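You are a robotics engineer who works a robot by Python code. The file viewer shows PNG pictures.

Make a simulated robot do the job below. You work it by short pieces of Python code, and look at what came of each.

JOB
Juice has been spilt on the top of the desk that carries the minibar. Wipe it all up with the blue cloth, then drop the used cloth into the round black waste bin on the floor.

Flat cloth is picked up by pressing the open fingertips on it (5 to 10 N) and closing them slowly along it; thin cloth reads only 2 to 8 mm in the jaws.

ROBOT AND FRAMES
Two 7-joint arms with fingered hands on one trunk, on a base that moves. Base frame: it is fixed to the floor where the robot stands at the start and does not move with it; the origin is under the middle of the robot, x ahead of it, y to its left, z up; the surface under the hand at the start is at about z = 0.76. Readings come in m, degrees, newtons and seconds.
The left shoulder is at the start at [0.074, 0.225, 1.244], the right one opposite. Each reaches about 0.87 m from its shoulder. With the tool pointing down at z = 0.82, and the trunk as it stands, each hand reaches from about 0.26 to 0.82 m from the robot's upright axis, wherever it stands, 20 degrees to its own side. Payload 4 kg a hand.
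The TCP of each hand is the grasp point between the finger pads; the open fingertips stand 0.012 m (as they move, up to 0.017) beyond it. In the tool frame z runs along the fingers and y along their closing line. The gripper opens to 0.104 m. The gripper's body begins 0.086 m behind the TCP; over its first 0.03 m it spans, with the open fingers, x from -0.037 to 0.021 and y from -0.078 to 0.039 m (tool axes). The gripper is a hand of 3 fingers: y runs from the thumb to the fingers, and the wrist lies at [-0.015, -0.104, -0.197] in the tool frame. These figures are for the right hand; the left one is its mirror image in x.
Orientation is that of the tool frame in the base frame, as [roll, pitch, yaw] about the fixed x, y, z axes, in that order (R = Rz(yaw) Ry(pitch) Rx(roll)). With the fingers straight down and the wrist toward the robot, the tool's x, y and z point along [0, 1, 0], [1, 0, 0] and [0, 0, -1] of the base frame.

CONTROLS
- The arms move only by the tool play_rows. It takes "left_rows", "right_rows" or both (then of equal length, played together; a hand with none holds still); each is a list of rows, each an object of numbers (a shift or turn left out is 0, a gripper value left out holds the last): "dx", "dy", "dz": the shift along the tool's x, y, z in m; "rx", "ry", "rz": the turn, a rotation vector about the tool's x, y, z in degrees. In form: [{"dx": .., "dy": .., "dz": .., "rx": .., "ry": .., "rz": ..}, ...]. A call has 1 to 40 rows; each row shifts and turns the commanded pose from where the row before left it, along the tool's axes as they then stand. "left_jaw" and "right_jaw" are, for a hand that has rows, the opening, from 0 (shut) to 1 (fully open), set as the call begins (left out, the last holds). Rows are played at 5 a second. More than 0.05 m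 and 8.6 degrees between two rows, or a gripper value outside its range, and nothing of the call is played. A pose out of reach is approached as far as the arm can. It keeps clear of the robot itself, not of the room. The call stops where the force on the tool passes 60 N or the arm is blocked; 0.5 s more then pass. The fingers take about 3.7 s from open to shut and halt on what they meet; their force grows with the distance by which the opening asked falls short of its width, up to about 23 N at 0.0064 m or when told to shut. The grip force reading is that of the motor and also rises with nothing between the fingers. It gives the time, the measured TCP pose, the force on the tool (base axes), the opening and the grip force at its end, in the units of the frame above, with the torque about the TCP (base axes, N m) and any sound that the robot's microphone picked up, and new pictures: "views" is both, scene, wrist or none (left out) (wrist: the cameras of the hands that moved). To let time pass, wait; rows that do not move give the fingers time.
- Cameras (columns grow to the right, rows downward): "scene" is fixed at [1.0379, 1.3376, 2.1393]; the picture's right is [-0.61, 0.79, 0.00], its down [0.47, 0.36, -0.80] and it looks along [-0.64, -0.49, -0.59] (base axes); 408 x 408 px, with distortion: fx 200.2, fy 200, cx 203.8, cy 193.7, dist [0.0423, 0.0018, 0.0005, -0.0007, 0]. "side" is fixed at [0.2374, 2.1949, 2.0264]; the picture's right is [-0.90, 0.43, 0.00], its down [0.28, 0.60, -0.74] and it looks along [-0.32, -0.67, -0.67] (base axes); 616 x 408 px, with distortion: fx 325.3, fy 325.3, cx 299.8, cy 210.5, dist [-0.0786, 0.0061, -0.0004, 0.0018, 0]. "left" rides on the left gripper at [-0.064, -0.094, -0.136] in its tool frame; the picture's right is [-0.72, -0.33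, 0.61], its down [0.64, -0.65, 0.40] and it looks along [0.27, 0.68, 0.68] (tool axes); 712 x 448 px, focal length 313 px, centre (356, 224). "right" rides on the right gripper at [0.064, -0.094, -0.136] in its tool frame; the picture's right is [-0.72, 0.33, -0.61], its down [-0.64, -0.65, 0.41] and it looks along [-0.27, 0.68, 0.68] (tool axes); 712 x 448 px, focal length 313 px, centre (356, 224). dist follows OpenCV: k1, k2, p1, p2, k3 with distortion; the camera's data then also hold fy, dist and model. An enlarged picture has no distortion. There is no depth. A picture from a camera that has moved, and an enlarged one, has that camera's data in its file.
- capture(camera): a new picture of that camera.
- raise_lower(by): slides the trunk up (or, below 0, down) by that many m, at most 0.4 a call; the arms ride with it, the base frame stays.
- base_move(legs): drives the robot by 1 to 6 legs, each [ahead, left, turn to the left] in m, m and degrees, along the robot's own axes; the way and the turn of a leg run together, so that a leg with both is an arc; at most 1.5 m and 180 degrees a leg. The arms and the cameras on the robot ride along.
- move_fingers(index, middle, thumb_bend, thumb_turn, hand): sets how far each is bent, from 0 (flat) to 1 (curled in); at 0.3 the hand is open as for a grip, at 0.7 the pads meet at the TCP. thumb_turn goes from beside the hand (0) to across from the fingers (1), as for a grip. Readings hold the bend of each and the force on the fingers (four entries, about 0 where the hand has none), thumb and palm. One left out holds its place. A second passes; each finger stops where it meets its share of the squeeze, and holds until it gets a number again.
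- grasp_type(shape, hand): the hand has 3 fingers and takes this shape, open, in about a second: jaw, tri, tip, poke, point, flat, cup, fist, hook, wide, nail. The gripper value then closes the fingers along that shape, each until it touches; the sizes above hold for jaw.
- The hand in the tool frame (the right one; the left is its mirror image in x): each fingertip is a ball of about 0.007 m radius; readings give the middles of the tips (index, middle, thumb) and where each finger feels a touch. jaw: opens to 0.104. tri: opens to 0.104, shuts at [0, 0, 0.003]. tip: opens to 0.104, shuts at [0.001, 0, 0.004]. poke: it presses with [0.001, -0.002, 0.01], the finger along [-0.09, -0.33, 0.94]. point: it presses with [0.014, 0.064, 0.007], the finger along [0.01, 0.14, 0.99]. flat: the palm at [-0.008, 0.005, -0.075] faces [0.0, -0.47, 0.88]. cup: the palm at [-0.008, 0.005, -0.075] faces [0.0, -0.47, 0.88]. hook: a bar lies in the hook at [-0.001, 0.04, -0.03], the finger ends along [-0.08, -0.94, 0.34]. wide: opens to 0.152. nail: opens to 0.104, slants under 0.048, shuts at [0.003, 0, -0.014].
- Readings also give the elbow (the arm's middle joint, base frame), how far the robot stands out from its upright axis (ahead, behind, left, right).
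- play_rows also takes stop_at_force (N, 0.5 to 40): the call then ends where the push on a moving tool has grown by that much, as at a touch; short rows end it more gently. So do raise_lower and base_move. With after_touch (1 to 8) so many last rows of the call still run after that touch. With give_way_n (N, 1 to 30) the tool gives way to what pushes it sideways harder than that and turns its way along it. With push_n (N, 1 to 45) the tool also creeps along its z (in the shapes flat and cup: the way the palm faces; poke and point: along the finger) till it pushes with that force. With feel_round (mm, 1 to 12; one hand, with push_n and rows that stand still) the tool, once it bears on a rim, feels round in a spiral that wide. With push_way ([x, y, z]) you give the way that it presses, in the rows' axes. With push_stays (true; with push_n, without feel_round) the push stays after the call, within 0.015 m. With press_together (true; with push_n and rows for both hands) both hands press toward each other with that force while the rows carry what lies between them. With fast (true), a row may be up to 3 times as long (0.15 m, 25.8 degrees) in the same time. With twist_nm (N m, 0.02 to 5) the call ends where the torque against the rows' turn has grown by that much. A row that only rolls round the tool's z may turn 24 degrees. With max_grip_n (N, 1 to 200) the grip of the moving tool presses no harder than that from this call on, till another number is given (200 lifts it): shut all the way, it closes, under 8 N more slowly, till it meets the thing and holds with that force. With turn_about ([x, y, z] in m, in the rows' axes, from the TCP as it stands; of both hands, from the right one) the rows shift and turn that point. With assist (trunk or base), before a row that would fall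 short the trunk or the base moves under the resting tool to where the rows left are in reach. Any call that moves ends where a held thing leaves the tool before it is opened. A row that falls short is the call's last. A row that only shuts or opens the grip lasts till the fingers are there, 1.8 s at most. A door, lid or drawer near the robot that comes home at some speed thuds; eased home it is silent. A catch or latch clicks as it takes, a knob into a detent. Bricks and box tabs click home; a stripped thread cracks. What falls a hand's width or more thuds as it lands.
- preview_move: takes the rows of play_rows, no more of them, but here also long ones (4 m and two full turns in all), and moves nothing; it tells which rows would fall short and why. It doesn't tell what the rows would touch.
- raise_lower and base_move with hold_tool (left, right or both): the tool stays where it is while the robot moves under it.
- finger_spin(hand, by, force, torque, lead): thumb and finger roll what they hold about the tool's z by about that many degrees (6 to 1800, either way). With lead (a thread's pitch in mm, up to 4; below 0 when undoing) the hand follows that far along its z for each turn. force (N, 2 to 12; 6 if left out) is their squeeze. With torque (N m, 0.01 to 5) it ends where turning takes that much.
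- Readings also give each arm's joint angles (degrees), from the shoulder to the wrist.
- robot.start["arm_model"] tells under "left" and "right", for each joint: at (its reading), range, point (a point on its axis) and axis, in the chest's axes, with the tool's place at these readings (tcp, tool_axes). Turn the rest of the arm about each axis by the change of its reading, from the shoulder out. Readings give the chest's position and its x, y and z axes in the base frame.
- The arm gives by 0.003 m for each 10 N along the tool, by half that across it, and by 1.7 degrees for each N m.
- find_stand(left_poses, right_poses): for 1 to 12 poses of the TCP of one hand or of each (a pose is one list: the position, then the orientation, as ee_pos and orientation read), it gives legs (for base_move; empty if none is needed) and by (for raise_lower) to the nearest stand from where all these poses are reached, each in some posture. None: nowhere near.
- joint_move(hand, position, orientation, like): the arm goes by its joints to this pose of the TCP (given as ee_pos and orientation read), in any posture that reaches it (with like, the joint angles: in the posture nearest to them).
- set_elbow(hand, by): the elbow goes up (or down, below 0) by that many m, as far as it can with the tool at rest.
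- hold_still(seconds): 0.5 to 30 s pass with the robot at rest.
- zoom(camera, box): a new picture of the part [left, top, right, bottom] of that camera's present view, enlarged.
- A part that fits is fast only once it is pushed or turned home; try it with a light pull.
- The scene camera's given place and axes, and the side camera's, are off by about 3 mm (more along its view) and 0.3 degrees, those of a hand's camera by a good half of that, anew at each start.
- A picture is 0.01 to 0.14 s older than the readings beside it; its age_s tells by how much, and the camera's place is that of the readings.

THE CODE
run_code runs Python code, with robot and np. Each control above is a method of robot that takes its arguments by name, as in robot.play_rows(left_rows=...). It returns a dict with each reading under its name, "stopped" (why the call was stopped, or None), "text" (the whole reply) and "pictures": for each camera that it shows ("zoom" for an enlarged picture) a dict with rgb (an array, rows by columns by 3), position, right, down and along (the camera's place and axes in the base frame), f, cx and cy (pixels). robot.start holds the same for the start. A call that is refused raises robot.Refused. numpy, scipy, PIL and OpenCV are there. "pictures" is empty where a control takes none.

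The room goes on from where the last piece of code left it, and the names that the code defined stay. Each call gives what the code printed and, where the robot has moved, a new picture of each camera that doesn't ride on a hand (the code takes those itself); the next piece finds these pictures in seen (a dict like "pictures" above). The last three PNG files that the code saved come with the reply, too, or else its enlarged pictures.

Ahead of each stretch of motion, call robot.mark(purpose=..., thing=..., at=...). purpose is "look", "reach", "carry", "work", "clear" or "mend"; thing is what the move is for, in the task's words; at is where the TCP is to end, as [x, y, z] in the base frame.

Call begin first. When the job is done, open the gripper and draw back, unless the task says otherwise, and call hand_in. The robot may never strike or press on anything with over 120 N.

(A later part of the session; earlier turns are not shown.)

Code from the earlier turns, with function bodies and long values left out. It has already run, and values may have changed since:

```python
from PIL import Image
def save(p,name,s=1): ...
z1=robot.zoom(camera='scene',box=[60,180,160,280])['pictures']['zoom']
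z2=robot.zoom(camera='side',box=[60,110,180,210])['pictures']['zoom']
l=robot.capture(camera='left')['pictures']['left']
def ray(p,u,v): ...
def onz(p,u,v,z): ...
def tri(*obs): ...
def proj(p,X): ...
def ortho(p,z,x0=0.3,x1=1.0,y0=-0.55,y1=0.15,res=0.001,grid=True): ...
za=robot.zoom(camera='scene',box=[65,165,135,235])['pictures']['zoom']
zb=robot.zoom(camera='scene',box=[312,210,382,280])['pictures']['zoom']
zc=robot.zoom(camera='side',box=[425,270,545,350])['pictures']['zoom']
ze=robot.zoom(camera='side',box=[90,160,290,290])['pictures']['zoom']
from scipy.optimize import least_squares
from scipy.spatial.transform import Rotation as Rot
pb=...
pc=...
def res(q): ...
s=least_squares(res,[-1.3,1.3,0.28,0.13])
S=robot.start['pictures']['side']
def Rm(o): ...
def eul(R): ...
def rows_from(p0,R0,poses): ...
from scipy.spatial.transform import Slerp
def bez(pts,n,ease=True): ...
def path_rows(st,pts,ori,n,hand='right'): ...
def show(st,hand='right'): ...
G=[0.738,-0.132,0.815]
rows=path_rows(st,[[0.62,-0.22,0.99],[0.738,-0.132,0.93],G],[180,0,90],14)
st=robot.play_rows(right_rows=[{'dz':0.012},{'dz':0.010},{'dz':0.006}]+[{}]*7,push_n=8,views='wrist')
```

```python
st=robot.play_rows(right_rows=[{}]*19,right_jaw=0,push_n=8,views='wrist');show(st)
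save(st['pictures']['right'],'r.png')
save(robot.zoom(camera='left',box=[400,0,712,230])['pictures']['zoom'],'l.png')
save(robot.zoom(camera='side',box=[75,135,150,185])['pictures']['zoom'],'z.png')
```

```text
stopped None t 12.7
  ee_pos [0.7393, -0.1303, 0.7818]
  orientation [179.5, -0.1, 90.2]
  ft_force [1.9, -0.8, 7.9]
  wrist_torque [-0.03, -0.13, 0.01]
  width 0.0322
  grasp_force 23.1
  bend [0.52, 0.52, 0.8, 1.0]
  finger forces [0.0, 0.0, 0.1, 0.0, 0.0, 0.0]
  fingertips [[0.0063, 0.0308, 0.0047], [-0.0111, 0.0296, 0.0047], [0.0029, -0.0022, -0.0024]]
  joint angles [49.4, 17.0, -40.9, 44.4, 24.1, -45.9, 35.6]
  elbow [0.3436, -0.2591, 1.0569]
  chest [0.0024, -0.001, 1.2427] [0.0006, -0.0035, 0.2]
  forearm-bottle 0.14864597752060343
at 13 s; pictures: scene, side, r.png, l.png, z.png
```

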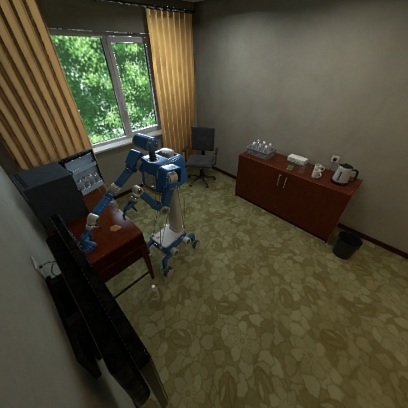

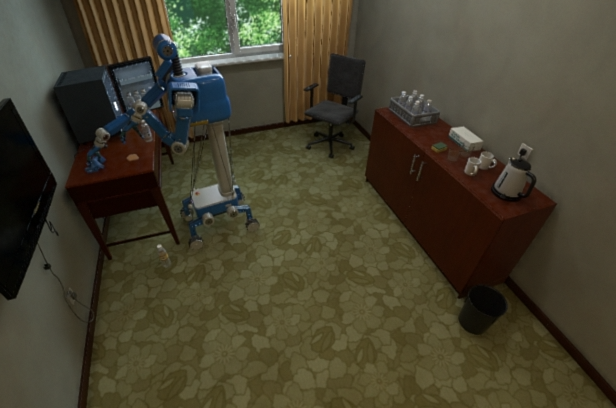

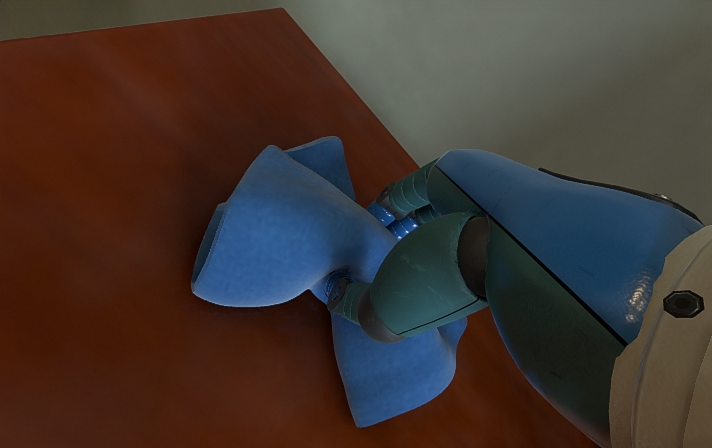

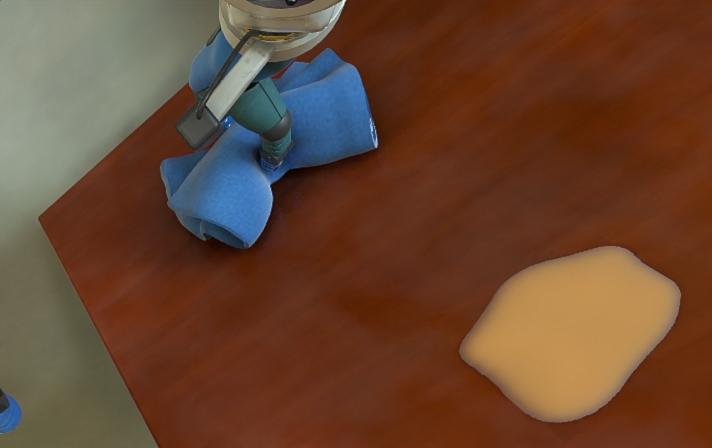

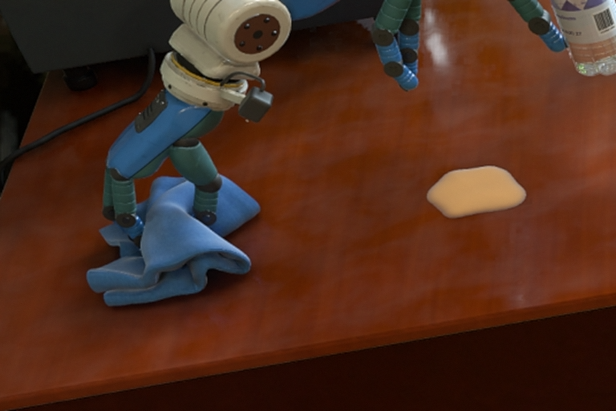

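```python
AM=robot.start['arm_model']['right']
def fk(q,st):
    R=np.eye(3);t=np.zeros(3);pts=[];axs=[]
    for i in range(7):
        p=R@np.array(AM['point'][i])+t;a=R@np.array(AM['axis'][i]);pts.append(p);axs.append(a)
        Q=Rot.from_rotvec(a/np.linalg.norm(a)*np.radians(q[i]-AM['at'][i])).as_matrix()
        R=Q@R;t=Q@(t-p)+p
    C=np.array(st['chest axes']).T;c=np.array(st['chest position'])
    return C@(R@np.array(AM['tcp'])+t)+c, C@R@np.array(AM['tool_axes']).T,[C@p+c for p in pts],[C@a for a in axs]
q=np.array(st['right_joint angles']);p,R,pts,axs=fk(q,st);print(p,eul(R),pts[3])
def clear(pts):
    best=9
    for a,b in ((pts[2],pts[3]),(pts[3],pts[4]),(pts[4],pts[5])):
        for t in np.linspace(0,1,20):
            x=a+t*(b-a)
            for z,rad in ((0.92,0.015),(0.87,0.03)):
                best=min(best,np.linalg.norm(x-[0.359,-0.337,z])-rad)
    return best
def sim(q,targets,st):
    q=q.copy()
    for P,RR in targets:
        for _ in range(30):
            p,R,pts,axs=fk(q,st)
            e=np.r_[P-p,Rot.from_matrix(RR@R.T).as_rotvec()]
            J=np.array([np.r_[np.cross(a,p-x),a] for a,x in zip(axs,pts)]).T
            q+=np.degrees(np.linalg.pinv(J)@e*0.3)
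        print(np.round(P,3),'elbow',pts[3],'clear',round(clear(pts),3),np.round(q))
    return q
print('check of last move');P,u=bez([robot.start['right_ee_pos'],[0.62,-0.22,0.99],[0.738,-0.132,0.93],G],14)
_=sim(np.array(robot.start['right_joint angles'],float),[(x,Rm([180,0,90])) for x in P[1::4]],st)
for yaw in (90,70):
    print(yaw);sim(q,[(np.array([x,-0.135,0.782]),Rm([180,0,90+(yaw-90)*min(1,(0.74-x)/0.12)])) for x in np.arange(0.72,0.41,-0.04)],st)
print(robot.preview_move(right_rows=[{'dy':-0.3}]).keys())
```

```text
[ 0.7391 -0.1298  0.7829] [179.4253   0.0616  90.2061] [ 0.3439 -0.2588  1.0625]
check of last move
[ 0.506 -0.366  0.986] elbow [ 0.1171 -0.5257  1.1434] clear 0.251 [  5.  72.  -5. 120.  54. -67.  35.]
[ 0.6   -0.259  0.972] elbow [ 0.242  -0.4576  1.0973] clear 0.192 [ 31.  54. -26. 108.  40. -77.  40.]
[ 0.708 -0.156  0.904] elbow [ 0.331  -0.3405  1.0801] clear 0.144 [ 47.  32. -38.  76.  30. -67.  39.]
[ 0.738 -0.132  0.815] elbow [ 0.3456 -0.2779  1.0697] clear 0.141 [ 50.  21. -42.  52.  26. -52.  37.]
90
[ 0.72  -0.135  0.782] elbow [ 0.3301 -0.2799  1.05  ] clear 0.119 [ 46.  20. -41.  53.  23. -50.  38.]
[ 0.68  -0.135  0.782] elbow [ 0.3016 -0.3106  1.0294] clear 0.088 [ 39.  24. -41.  67.  19. -55.  43.]
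[ 0.64  -0.135  0.782] elbow [ 0.274  -0.3336  1.0147] clear 0.07 [ 33.  27. -42.  79.  16. -60.  46.]
[ 0.6   -0.135  0.782] elbow [ 0.2467 -0.3522  1.0036] clear 0.061 [ 28.  30. -42.  89.  14. -63.  49.]
[ 0.56  -0.135  0.782] elbow [ 0.2194 -0.3676  0.9953] clear 0.066 [ 23.  32. -42.  97.  11. -66.  52.]
[ 0.52  -0.135  0.782] elbow [ 0.1918 -0.3807  0.9893] clear 0.08 [ 18.  34. -43. 105.   8. -69.  54.]
[ 0.48  -0.135  0.782] elbow [ 0.1638 -0.3919  0.9854] clear 0.099 [ 13.  36. -44. 112.   4. -71.  56.]
[ 0.44  -0.135  0.782] elbow [ 0.1353 -0.4015  0.9836] clear 0.123 [  8.  38. -45. 118.   1. -73.  58.]
70
[ 0.72  -0.135  0.782] elbow [ 0.3302 -0.2761  1.0491] clear 0.12 [ 46.  19. -41.  53.  20. -51.  42.]
[ 0.68  -0.135  0.782] elbow [ 0.3028 -0.2971  1.0256] clear 0.094 [ 39.  22. -41.  67.  12. -61.  54.]
[ 0.64  -0.135  0.782] elbow [ 0.2771 -0.3085  1.0067] clear 0.081 [ 33.  23. -41.  77.   6. -70.  62.]
[ 0.6   -0.135  0.782] elbow [ 0.2511 -0.3205  0.9921] clear 0.077 [ 28.  24. -41.  87.   3. -76.  67.]
[ 0.56  -0.135  0.782] elbow [ 0.2243 -0.3355  0.9819] clear 0.079 [ 23.  26. -42.  95.   0. -79.  69.]
[ 0.52  -0.135  0.782] elbow [ 0.1974 -0.3484  0.9744] clear 0.093 [ 18.  28. -43. 103.  -2. -82.  71.]
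[ 0.48  -0.135  0.782] elbow [ 0.1703 -0.3596  0.9692] clear 0.112 [ 14.  30. -45. 110.  -5. -85.  72.]
[ 0.44  -0.135  0.782] elbow [ 0.1429 -0.3696  0.9663] clear 0.135 [  9.  31. -47. 116.  -8. -87.  74.]
dict_keys(['stopped', 'text', 'every row is in reach', 'right fingertips at the last pose, as now bent (base frame)', 'pictures'])
at 13 s; pictures: scene, side
```

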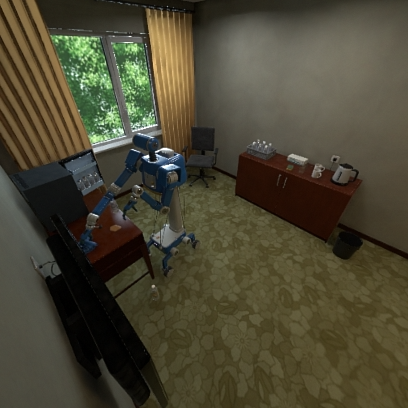

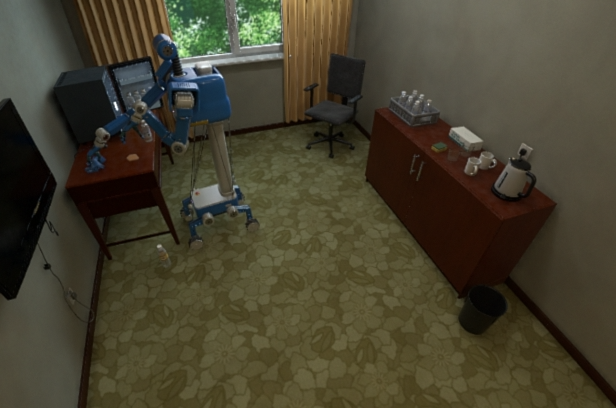

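```python
robot.mark(purpose='work',thing='spilt juice, wiped with the blue cloth',at=[0.44,-0.138,0.78])
st=robot.set_elbow(hand='right',by=0.07);show(st)
q=np.array(st['right_joint angles'],float)
_=sim(q,[(np.array([x,-0.138,0.782]),Rm([180,0,90])) for x in np.arange(0.72,0.41,-0.04)],st)
```

```text
stopped None t 14.1
  ee_pos [0.7393, -0.1305, 0.7816]
  orientation [179.4, -0.1, 90.2]
  ft_force [1.6, 0.5, 9.1]
  wrist_torque [0.01, -0.16, 0.04]
  width 0.0321
  grasp_force 23.6
  bend [0.52, 0.53, 0.8, 1.0]
  finger forces [0.0, 0.0, 0.1, 0.0, 0.0, 0.1]
  fingertips [[0.0063, 0.0308, 0.0047], [-0.0111, 0.0296, 0.0047], [0.0029, -0.0022, -0.0024]]
  joint angles [64.2, 25.0, -85.3, 44.9, 50.5, -35.0, 57.3]
  elbow [0.3766, -0.2756, 1.1258]
  chest [0.0021, -0.0005, 1.2425] [0.0006, -0.0035, 0.2]
  forearm-bottle 0.19947473732837553
[ 0.72  -0.138  0.782] elbow [ 0.3743 -0.3009  1.1318] clear 0.186 [ 63.  30. -86.  54.  47. -37.  63.]
[ 0.68  -0.138  0.782] elbow [ 0.3628 -0.3371  1.1349] clear 0.173 [ 61.  36. -86.  68.  38. -42.  73.]
[ 0.64  -0.138  0.782] elbow [ 0.3497 -0.3642  1.135 ] clear 0.158 [ 59.  41. -86.  80.  31. -47.  80.]
[ 0.6   -0.138  0.782] elbow [ 0.336  -0.3857  1.1335] clear 0.143 [ 56.  45. -86.  90.  26. -52.  85.]
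[ 0.56  -0.138  0.782] elbow [ 0.3222 -0.4032  1.1309] clear 0.13 [ 54.  48. -86.  98.  22. -56.  89.]
[ 0.52  -0.138  0.782] elbow [ 0.3084 -0.4175  1.1273] clear 0.119 [ 51.  50. -87. 106.  17. -60.  93.]
[ 0.48  -0.138  0.782] elbow [ 0.2946 -0.4292  1.1225] clear 0.114 [ 48.  52. -88. 113.  13. -65.  96.]
[ 0.44  -0.138  0.782] elbow [ 0.2808 -0.4386  1.1164] clear 0.115 [ 45.  54. -89. 119.   8. -69.  99.]
at 14 s; pictures: scene, side
```

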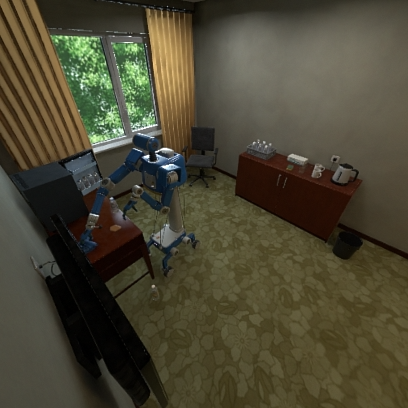

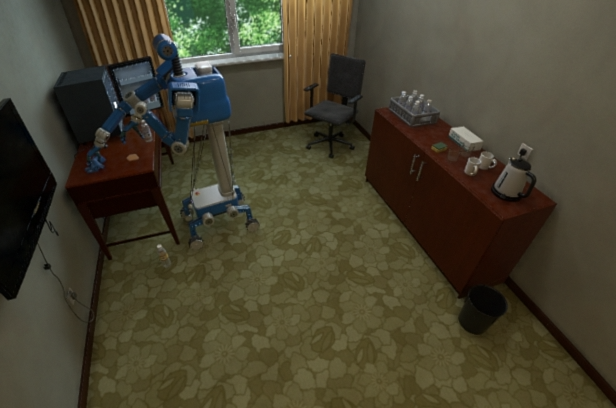

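```python
def flat_rows(st,pts,hand='right'):
    p0=np.array(st[hand+'_ee_pos']);R0=Rm([180,0,st[hand+'_orientation'][2]])
    return rows_from(p0,R0,[([x,y,p0[2]],R0) for x,y in pts])
def pics():
    global pr,pl,ps
    pr=robot.capture(camera='right')['pictures']['right'];save(pr,'r.png')
    pl=robot.zoom(camera='left',box=[400,60,712,340])['pictures']['zoom'];save(pl,'l.png')
    ps=robot.zoom(camera='side',box=[90,130,165,180])['pictures']['zoom'];save(ps,'z.png')
steps=[0.008,0.015,0.02,0.02,0.02,0.02,0.018,0.014,0.011]+[0.008]*12
xs=st['right_ee_pos'][0]-np.cumsum(steps)
ys=np.interp(-xs,[-0.74,-0.6],[-0.1305,-0.138])
st=robot.play_rows(right_rows=flat_rows(st,zip(xs,ys)),push_n=6);show(st);pics()
```

```text
stopped None t 18.7
  ee_pos [0.4974, -0.1384, 0.7811]
  orientation [179.6, -0.2, 90.2]
  ft_force [2.6, 0.7, 5.5]
  wrist_torque [0.01, -0.09, 0.06]
  width 0.0321
  grasp_force 23.2
  bend [0.52, 0.53, 0.8, 1.0]
  finger forces [0.1, 0.1, 0.1, 0.0, 0.0, 0.0]
  fingertips [[0.0063, 0.0308, 0.0047], [-0.0111, 0.0296, 0.0047], [0.0029, -0.0022, -0.0024]]
  joint angles [45.9, 51.5, -82.7, 110.6, 13.7, -64.0, 91.2]
  elbow [0.286, -0.4285, 1.1123]
  chest [0.0017, -0.0002, 1.2427] [0.0006, -0.0035, 0.2]
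  forearm-bottle 0.1240929205101351
at 19 s; pictures: scene, side, r.png, l.png, z.png
```

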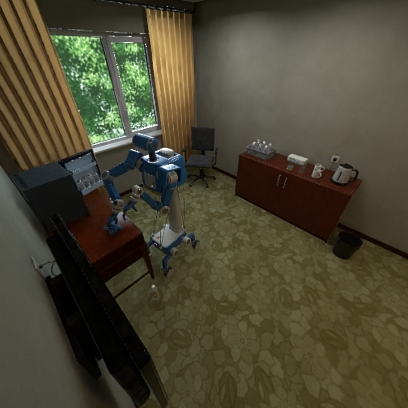

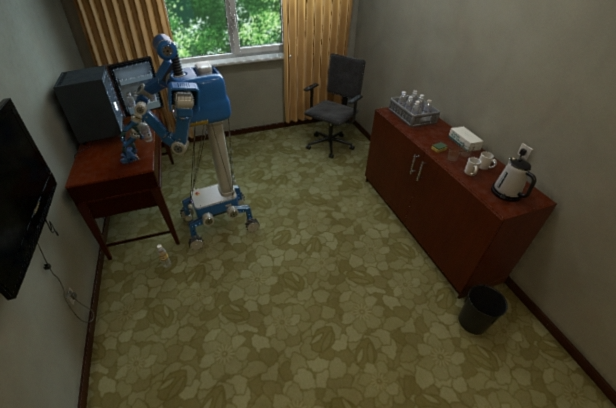

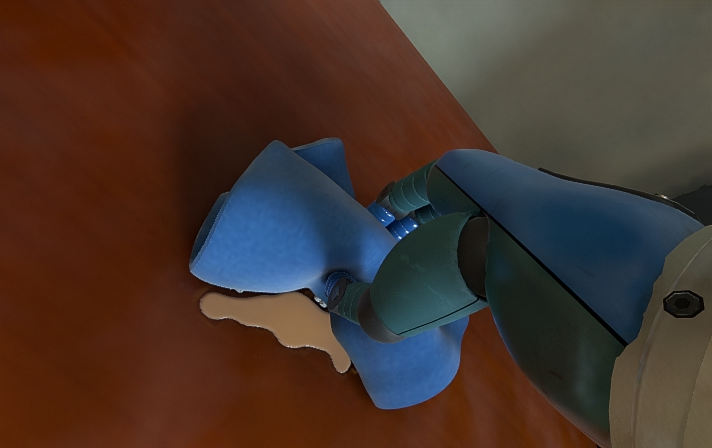

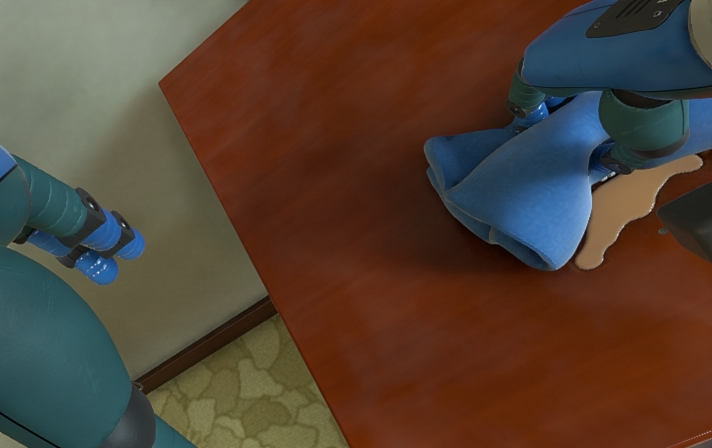

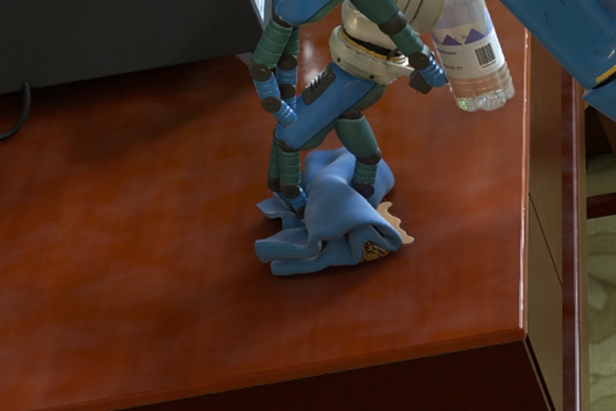

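```python
def om(p): return ortho(p,0.76,0.33,0.65,-0.3,0.02,0.0005)
Image.fromarray(np.hstack([om(pr),om(pl)])).save('o1.png')
Image.fromarray(np.hstack([om(l),om(ps)])).save('o2.png')
```

```text
at 19 s; pictures: o1.png, o2.png
```

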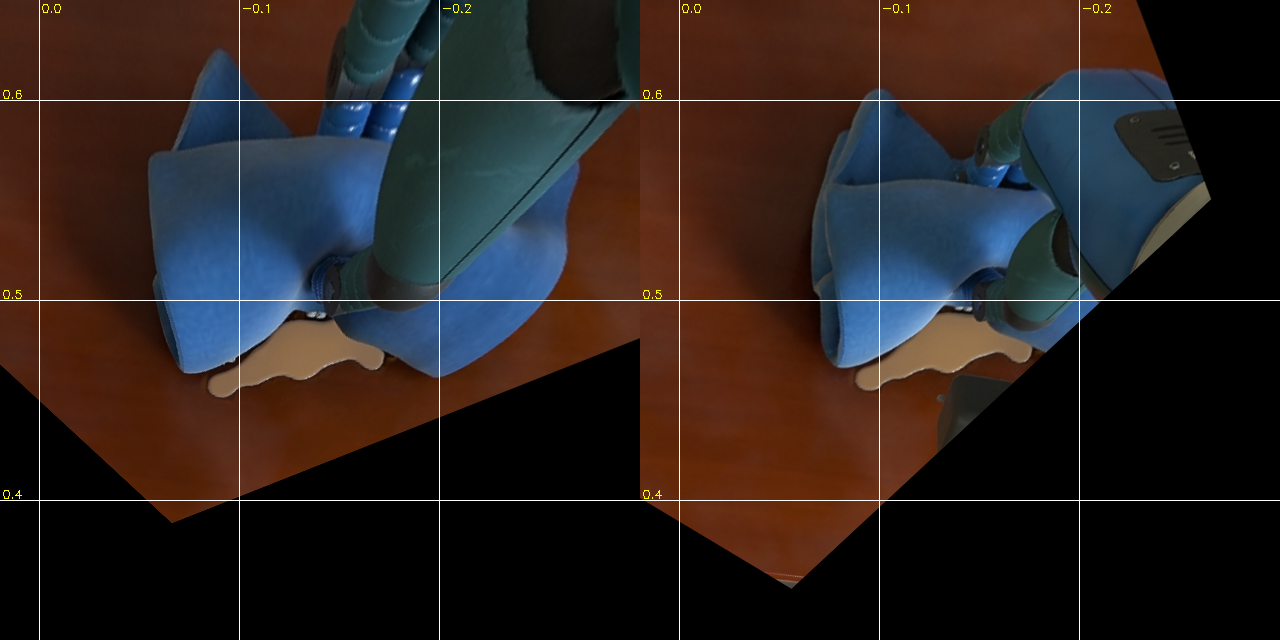

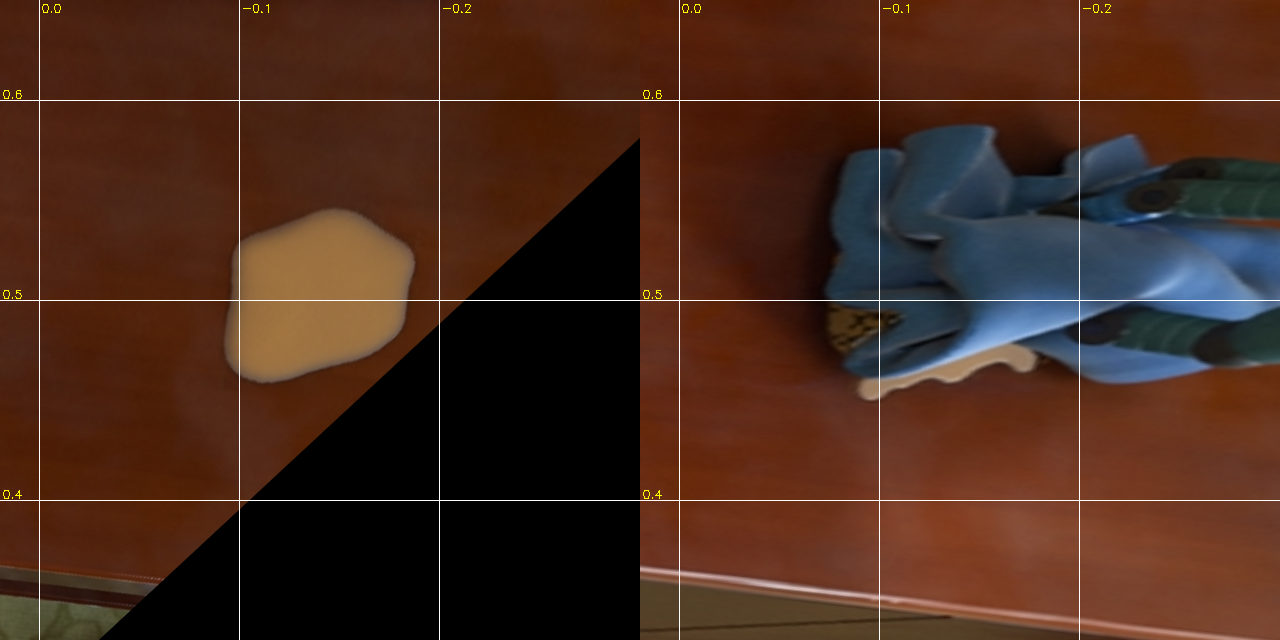

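```python
xs=np.linspace(0.4974,0.428,15)[1:];ys=np.interp(-xs,[-0.4974,-0.46],[-0.1384,-0.128])
robot.mark(purpose='work',thing='spilt juice, wiped with the blue cloth',at=[0.428,-0.128,0.78])
st=robot.play_rows(right_rows=flat_rows(st,zip(xs,ys)),push_n=7);show(st);pics()
```

```text
stopped None t 21.9
  ee_pos [0.4297, -0.128, 0.7824]
  orientation [179.5, -0.1, 90.2]
  ft_force [2.7, -0.1, 6.8]
  wrist_torque [0.01, -0.14, 0.04]
  width 0.0321
  grasp_force 22.8
  bend [0.52, 0.53, 0.8, 1.0]
  finger forces [0.0, 0.0, 0.1, 0.0, 0.1, 0.0]
  fingertips [[0.0063, 0.0308, 0.0047], [-0.0111, 0.0296, 0.0047], [0.0029, -0.0022, -0.0024]]
  joint angles [39.7, 52.2, -83.9, 120.9, 5.7, -72.5, 95.0]
  elbow [0.2653, -0.4367, 1.0906]
  chest [0.0017, -0.0002, 1.2427] [0.0006, -0.0035, 0.2]
  forearm-bottle 0.13123649785373326
at 22 s; pictures: scene, side, r.png, l.png, z.png
```

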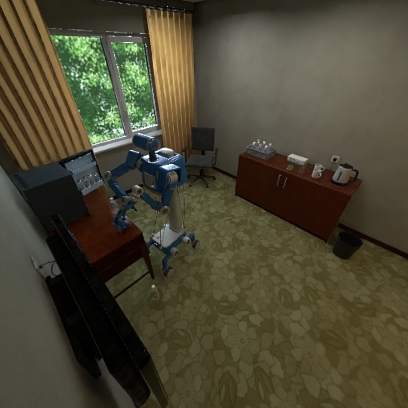

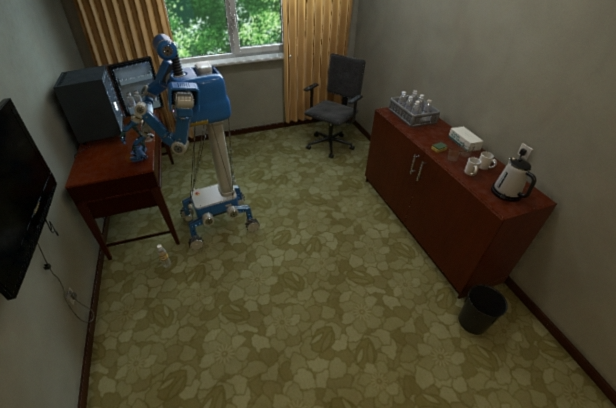

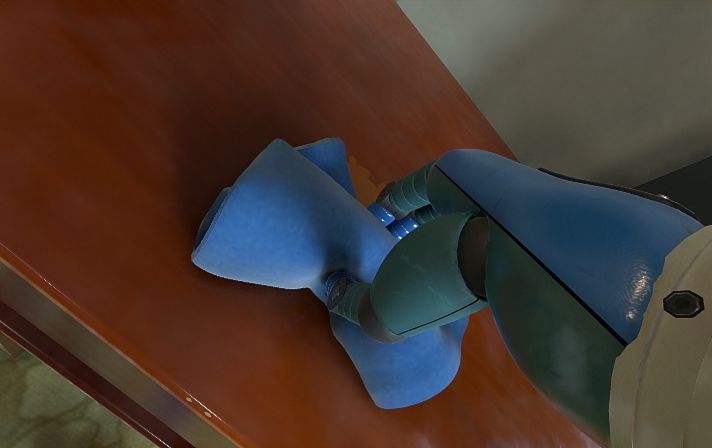

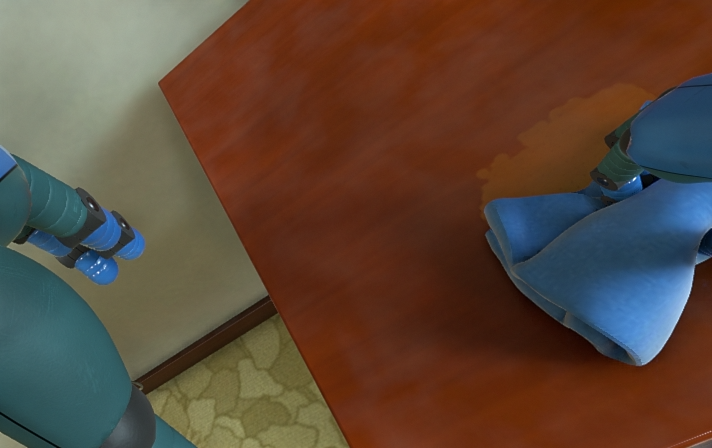

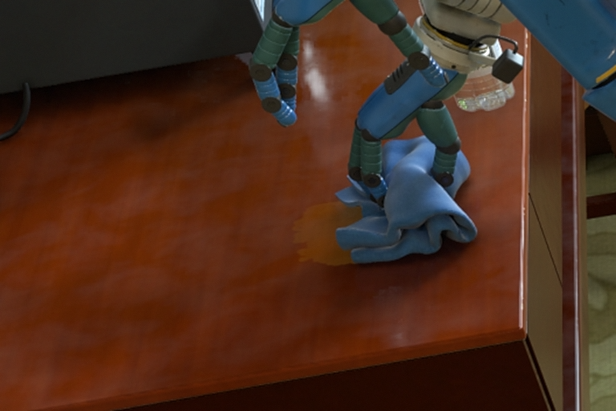

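```python
Image.fromarray(np.hstack([om(pl),om(ps)])).save('o1.png')
save(robot.zoom(camera='right',box=[100,320,300,446])['pictures']['zoom'],'o2.png')
zs=robot.zoom(camera='scene',box=[85,195,153,263])['pictures']['zoom'];save(zs,'o3.png',2)
```

```text
at 22 s; pictures: o1.png, o2.png, o3.png
```

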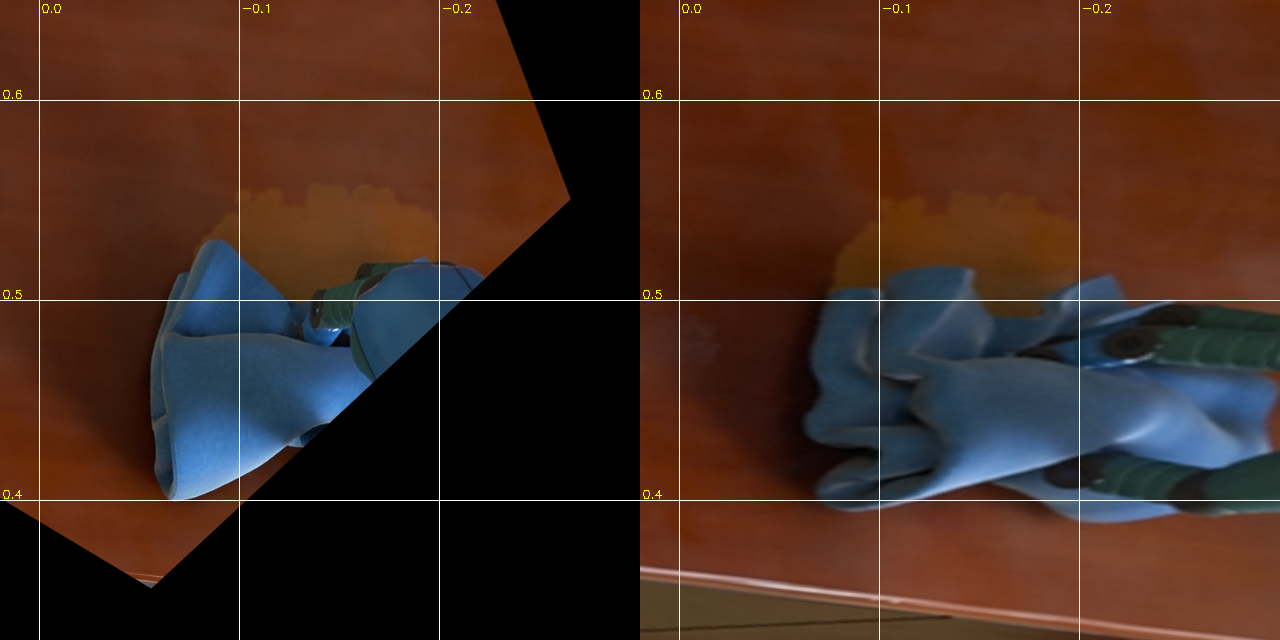

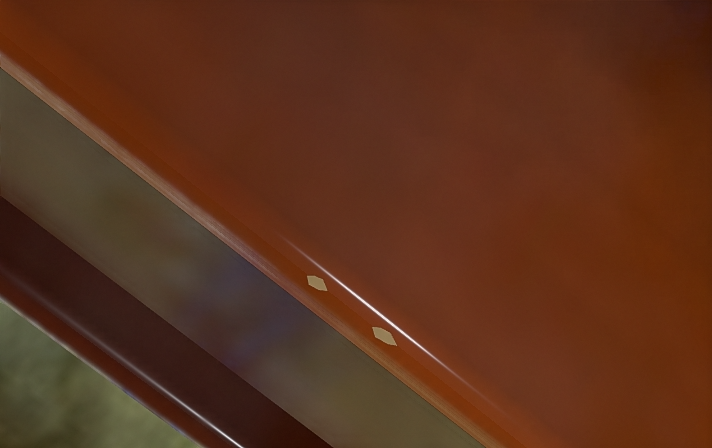

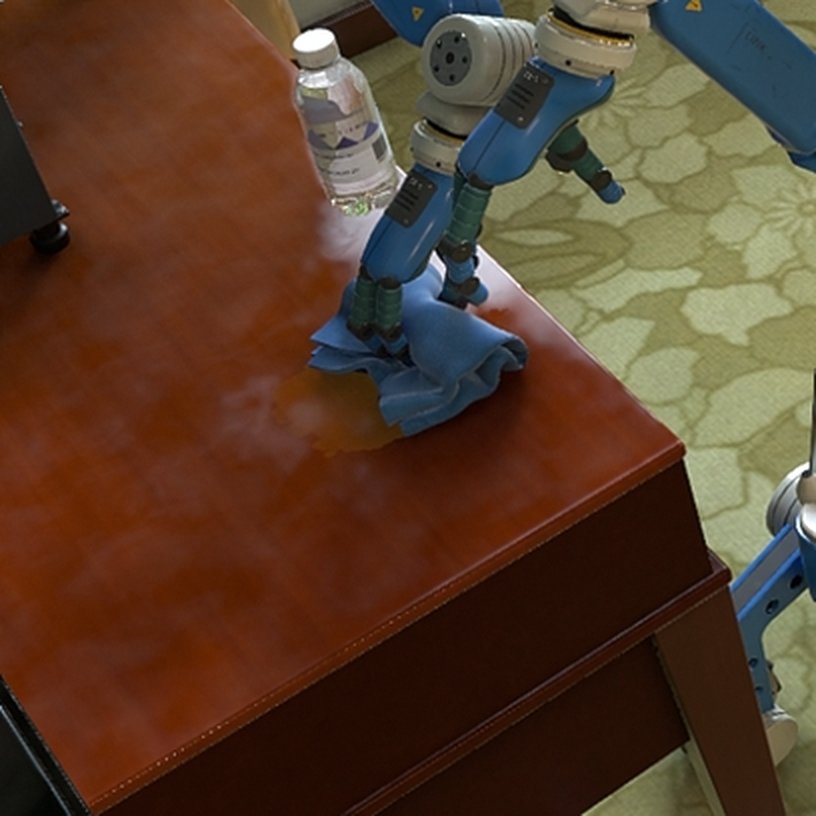

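```python
a=robot.zoom(camera='right',box=[150,375,260,444])['pictures']['zoom'];save(a,'o1.png')
print(onz(pr,189,399.5,0.76),onz(pr,208,414.5,0.76))
X=onz(pr,198,407,0.76)
L=robot.capture(camera='left')['pictures']['left'];print(proj(L,X))
b=robot.zoom(camera='side',box=[130,140,178,172])['pictures']['zoom'];save(b,'o2.png',2);print(proj(b,X)*2)
save(L,'o3.png')
print(proj(zs,X)*2,proj(za,X)*2,proj(z1,X))
```

```text
[ 0.353 -0.094  0.76 ] [ 0.3519 -0.104   0.76  ]
[776.4297 312.4994]
[604.6489 394.5359]
[541.7633 311.73  ] [753.941  651.4794] [283.5042 167.533 ]
at 22 s; pictures: o1.png, o2.png, o3.png
```

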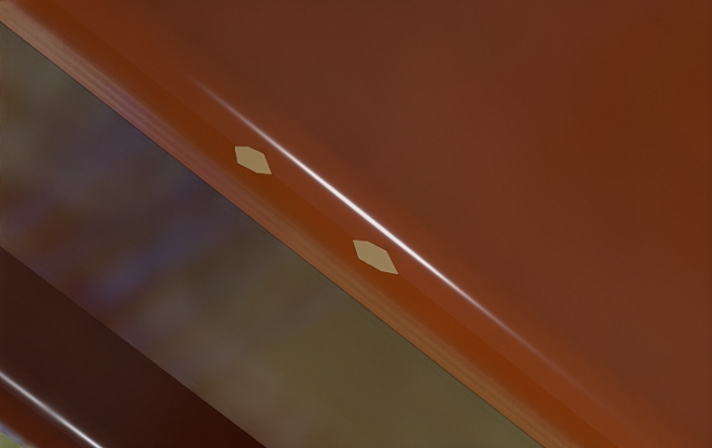

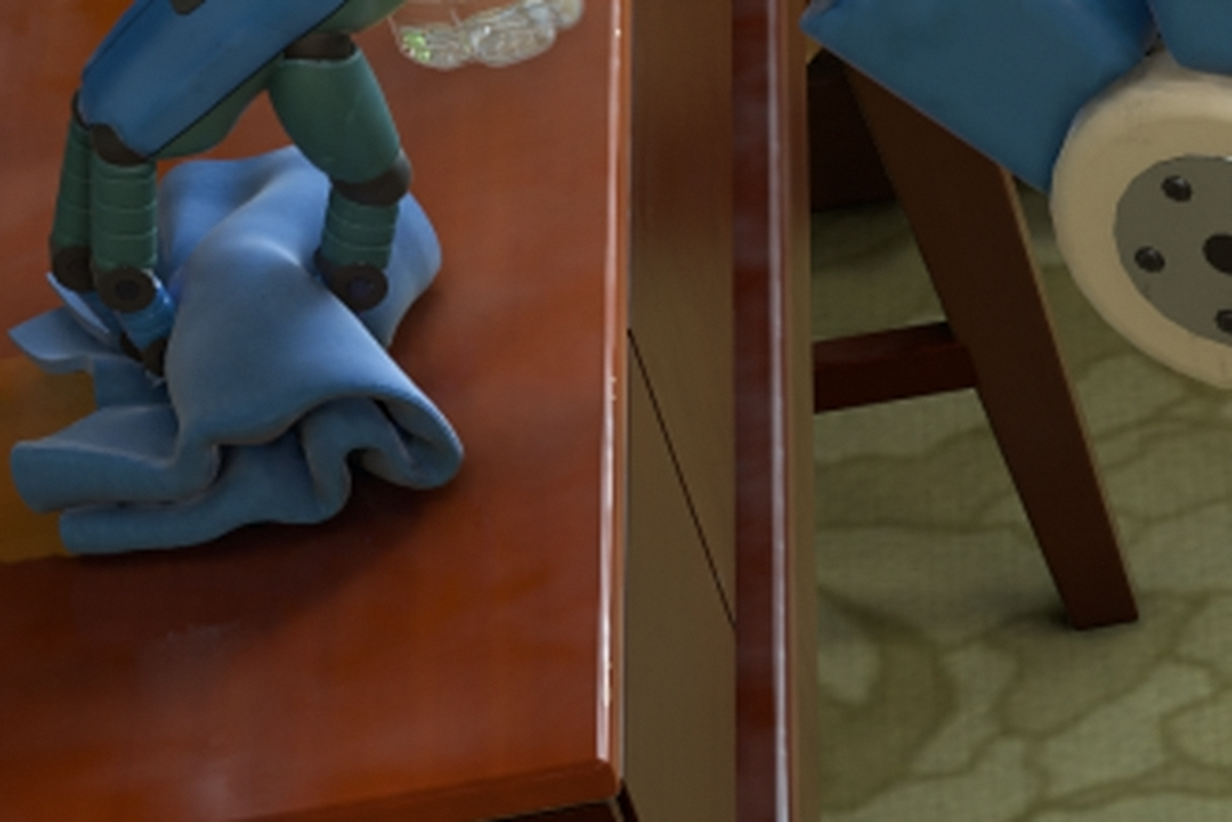

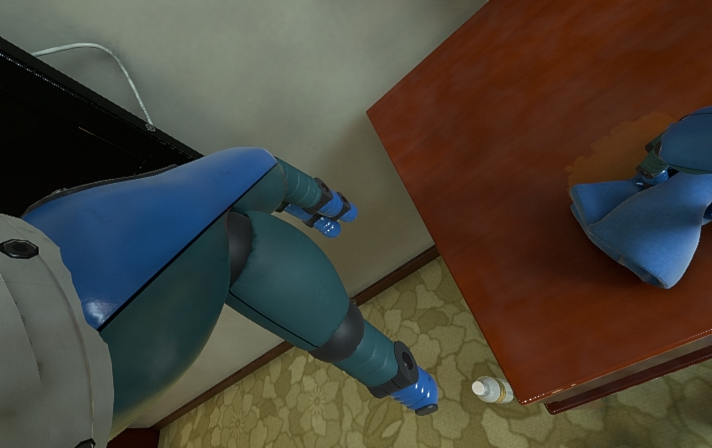

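```python
a=robot.zoom(camera='left',box=[500,350,620,425])['pictures']['zoom'];save(a,'o1.png')
f=lambda p:ortho(p,0.76,0.33,0.40,-0.2,0.12,0.00025,grid=False)
Image.fromarray(np.vstack([f(z2),f(za),f(b),f(zs)])).save('o2.png')
```

```text
at 22 s; pictures: o1.png, o2.png
```

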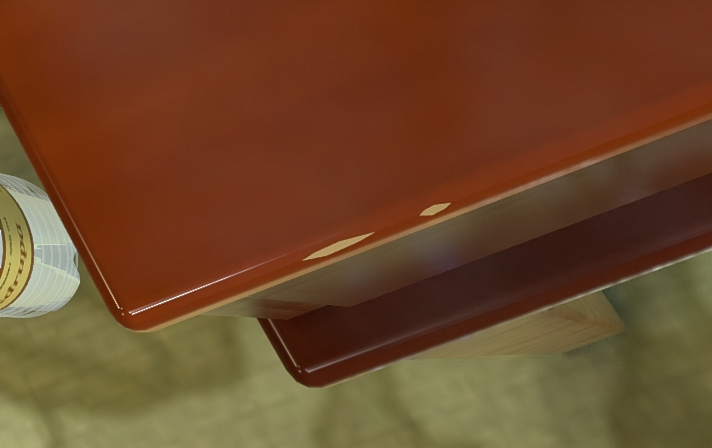

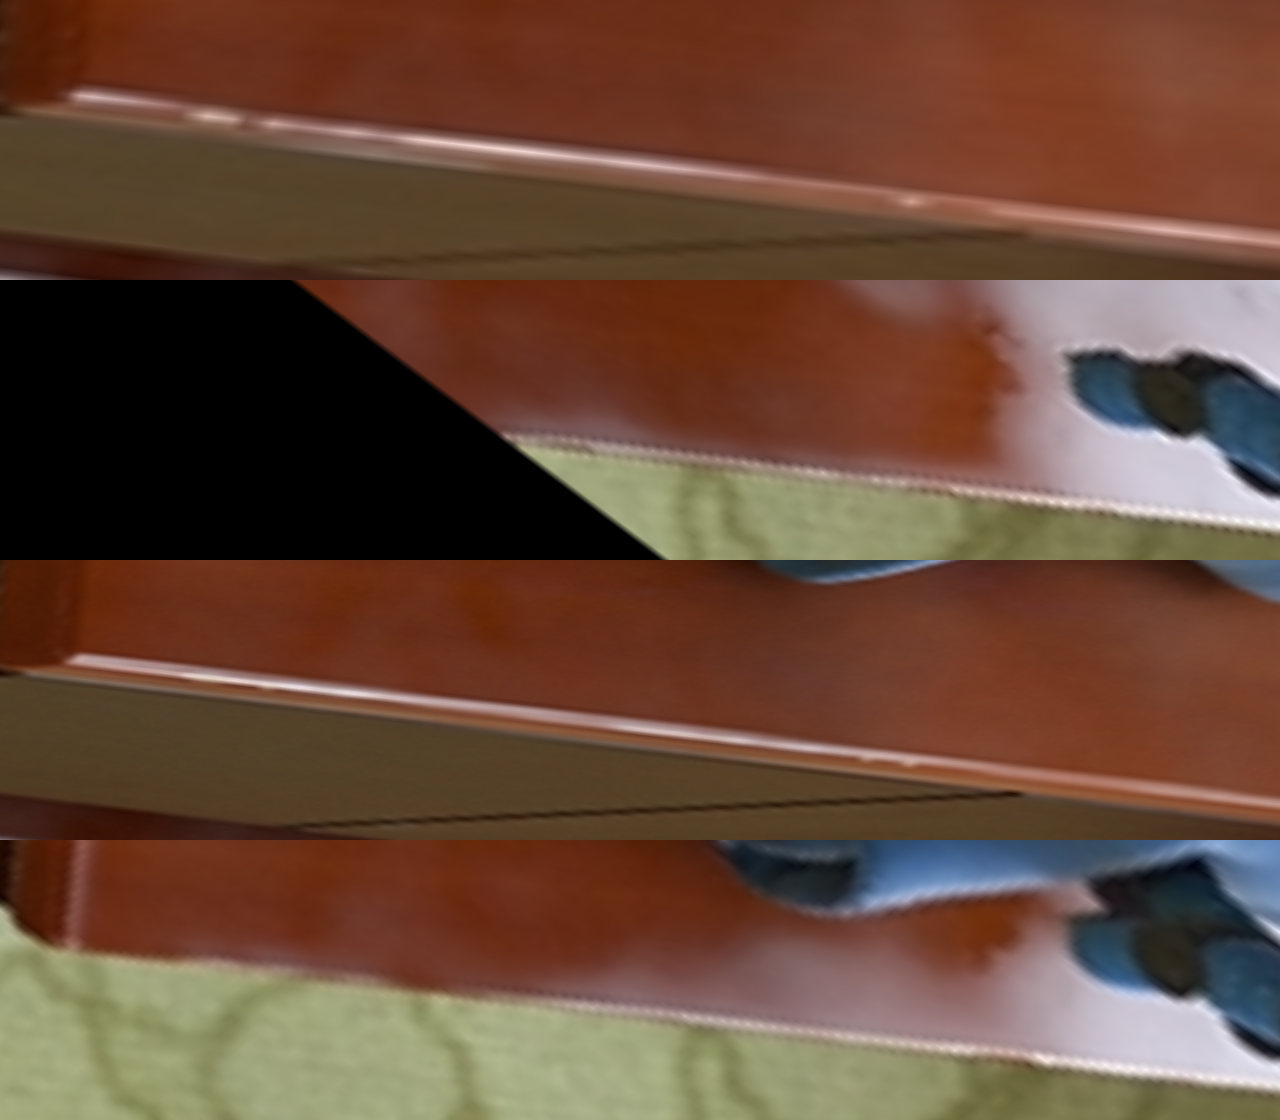

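```python
xs=np.linspace(0.4297,0.615,19)[1:];ys=np.interp(xs,[0.43,0.47],[-0.128,-0.140])
robot.mark(purpose='work',thing='spilt juice, wiped with the blue cloth',at=[0.615,-0.14,0.78])
st=robot.play_rows(right_rows=flat_rows(st,zip(xs,ys)),push_n=8);show(st);pics()
Image.fromarray(np.hstack([om(pl),om(ps)])).save('o1.png')
```

```text
stopped None t 26.0
  ee_pos [0.611, -0.1394, 0.7824]
  orientation [179.9, -0.1, 90.2]
  ft_force [-3.4, 0.6, 7.0]
  wrist_torque [-0.02, -0.01, 0.01]
  width 0.0309
  grasp_force 22.8
  bend [0.53, 0.54, 0.8, 1.0]
  finger forces [0.1, 0.0, 0.1, 0.1, 0.0, 0.0]
  fingertips [[0.0056, 0.0297, 0.0039], [-0.0117, 0.0291, 0.004], [0.0024, -0.0032, -0.0019]]
  joint angles [50.9, 43.3, -76.9, 87.5, 25.8, -53.2, 76.7]
  elbow [0.3262, -0.387, 1.1102]
  chest [0.0012, -0.0001, 1.2419] [0.0006, -0.0035, 0.2]
  forearm-bottle 0.14039962045154153
at 26 s; pictures: scene, side, l.png, z.png, o1.png
```

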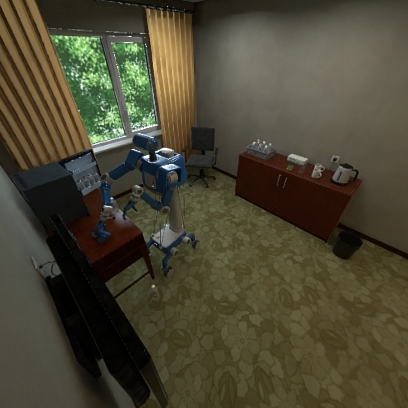

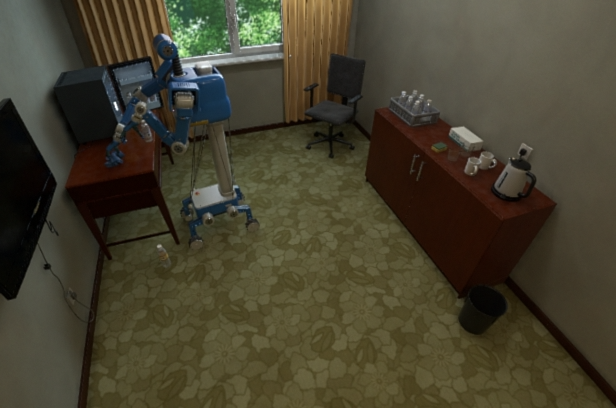

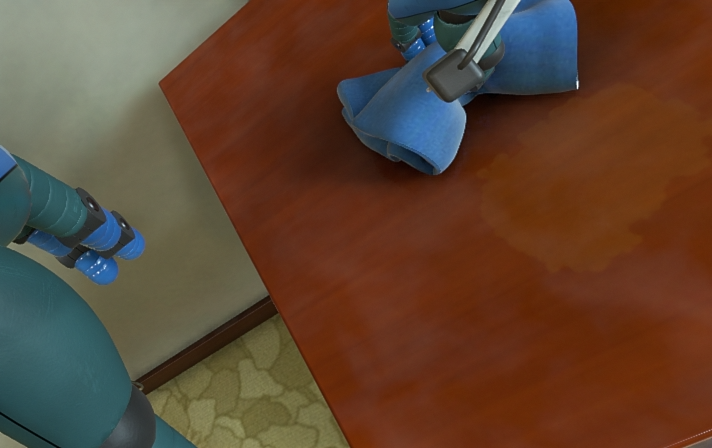

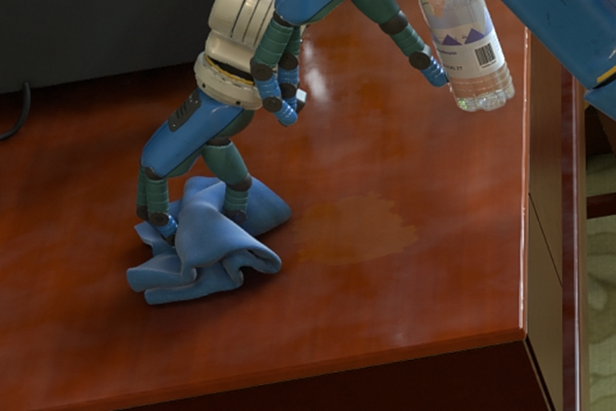

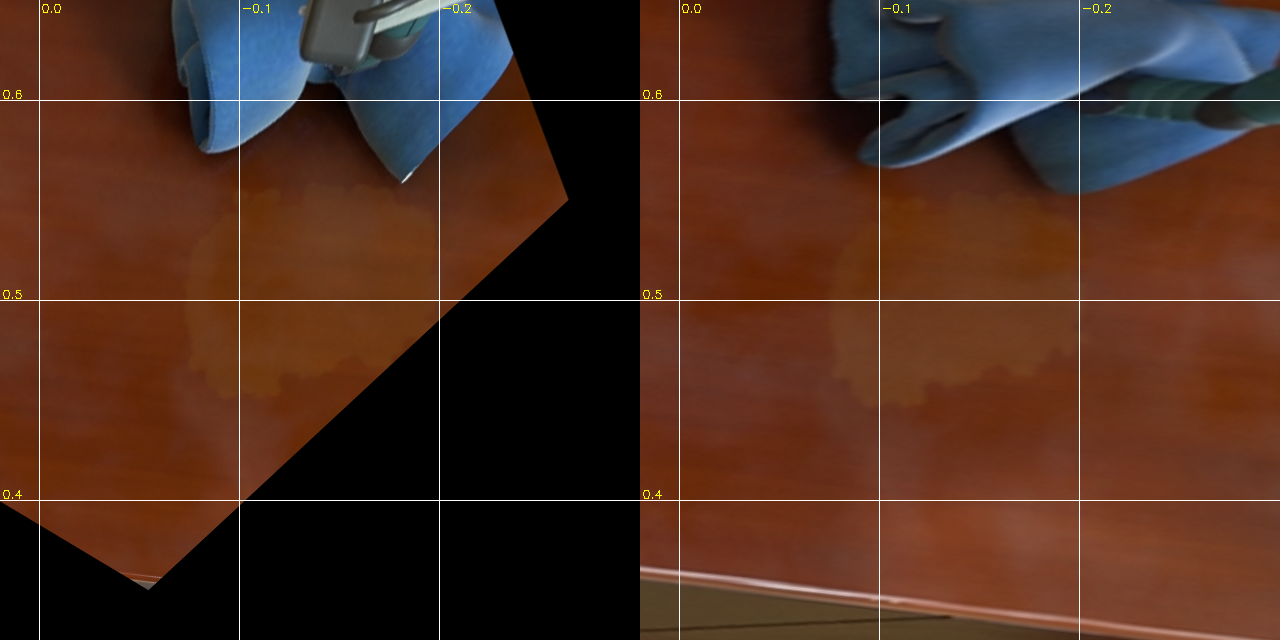

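```python
hist=[(pl,ps)]
x0,y0=st['right_ee_pos'][:2]
xs1=np.linspace(x0,0.43,17)[1:];ys1=np.interp(-xs1,[-x0,-0.57,-0.455,-0.43],[y0,-0.125,-0.125,-0.136])
xs2=np.linspace(0.43,0.622,18)[1:];ys2=np.interp(xs2,[0.43,0.455,0.58,0.622],[-0.136,-0.15,-0.15,-0.143])
robot.mark(purpose='work',thing='spilt juice, wiped with the blue cloth',at=[0.62,-0.143,0.78])
st=robot.play_rows(right_rows=flat_rows(st,zip(np.r_[xs1,xs2],np.r_[ys1,ys2])),push_n=8);show(st);pics()
Image.fromarray(np.hstack([om(pl),om(ps)])).save('o1.png')
```

```text
stopped None t 33.0
  ee_pos [0.6219, -0.143, 0.7818]
  orientation [-180.0, -0.1, 90.1]
  ft_force [-1.8, 0.5, 8.1]
  wrist_torque [0.0, 0.0, 0.02]
  width 0.0299
  grasp_force 23.0
  bend [0.54, 0.54, 0.79, 1.0]
  finger forces [0.1, 0.1, 0.0, 0.0, 0.1, 0.1]
  fingertips [[0.0056, 0.0297, 0.0039], [-0.0111, 0.0281, 0.0042], [0.0024, -0.0032, -0.0019]]
  joint angles [48.0, 41.7, -71.3, 84.9, 26.0, -53.4, 71.1]
  elbow [0.3173, -0.3783, 1.0987]
  chest [0.0013, -0.0002, 1.2419] [0.0006, -0.0035, 0.2]
  forearm-bottle 0.13459297932258968
at 33 s; pictures: scene, side, l.png, z.png, o1.png
```

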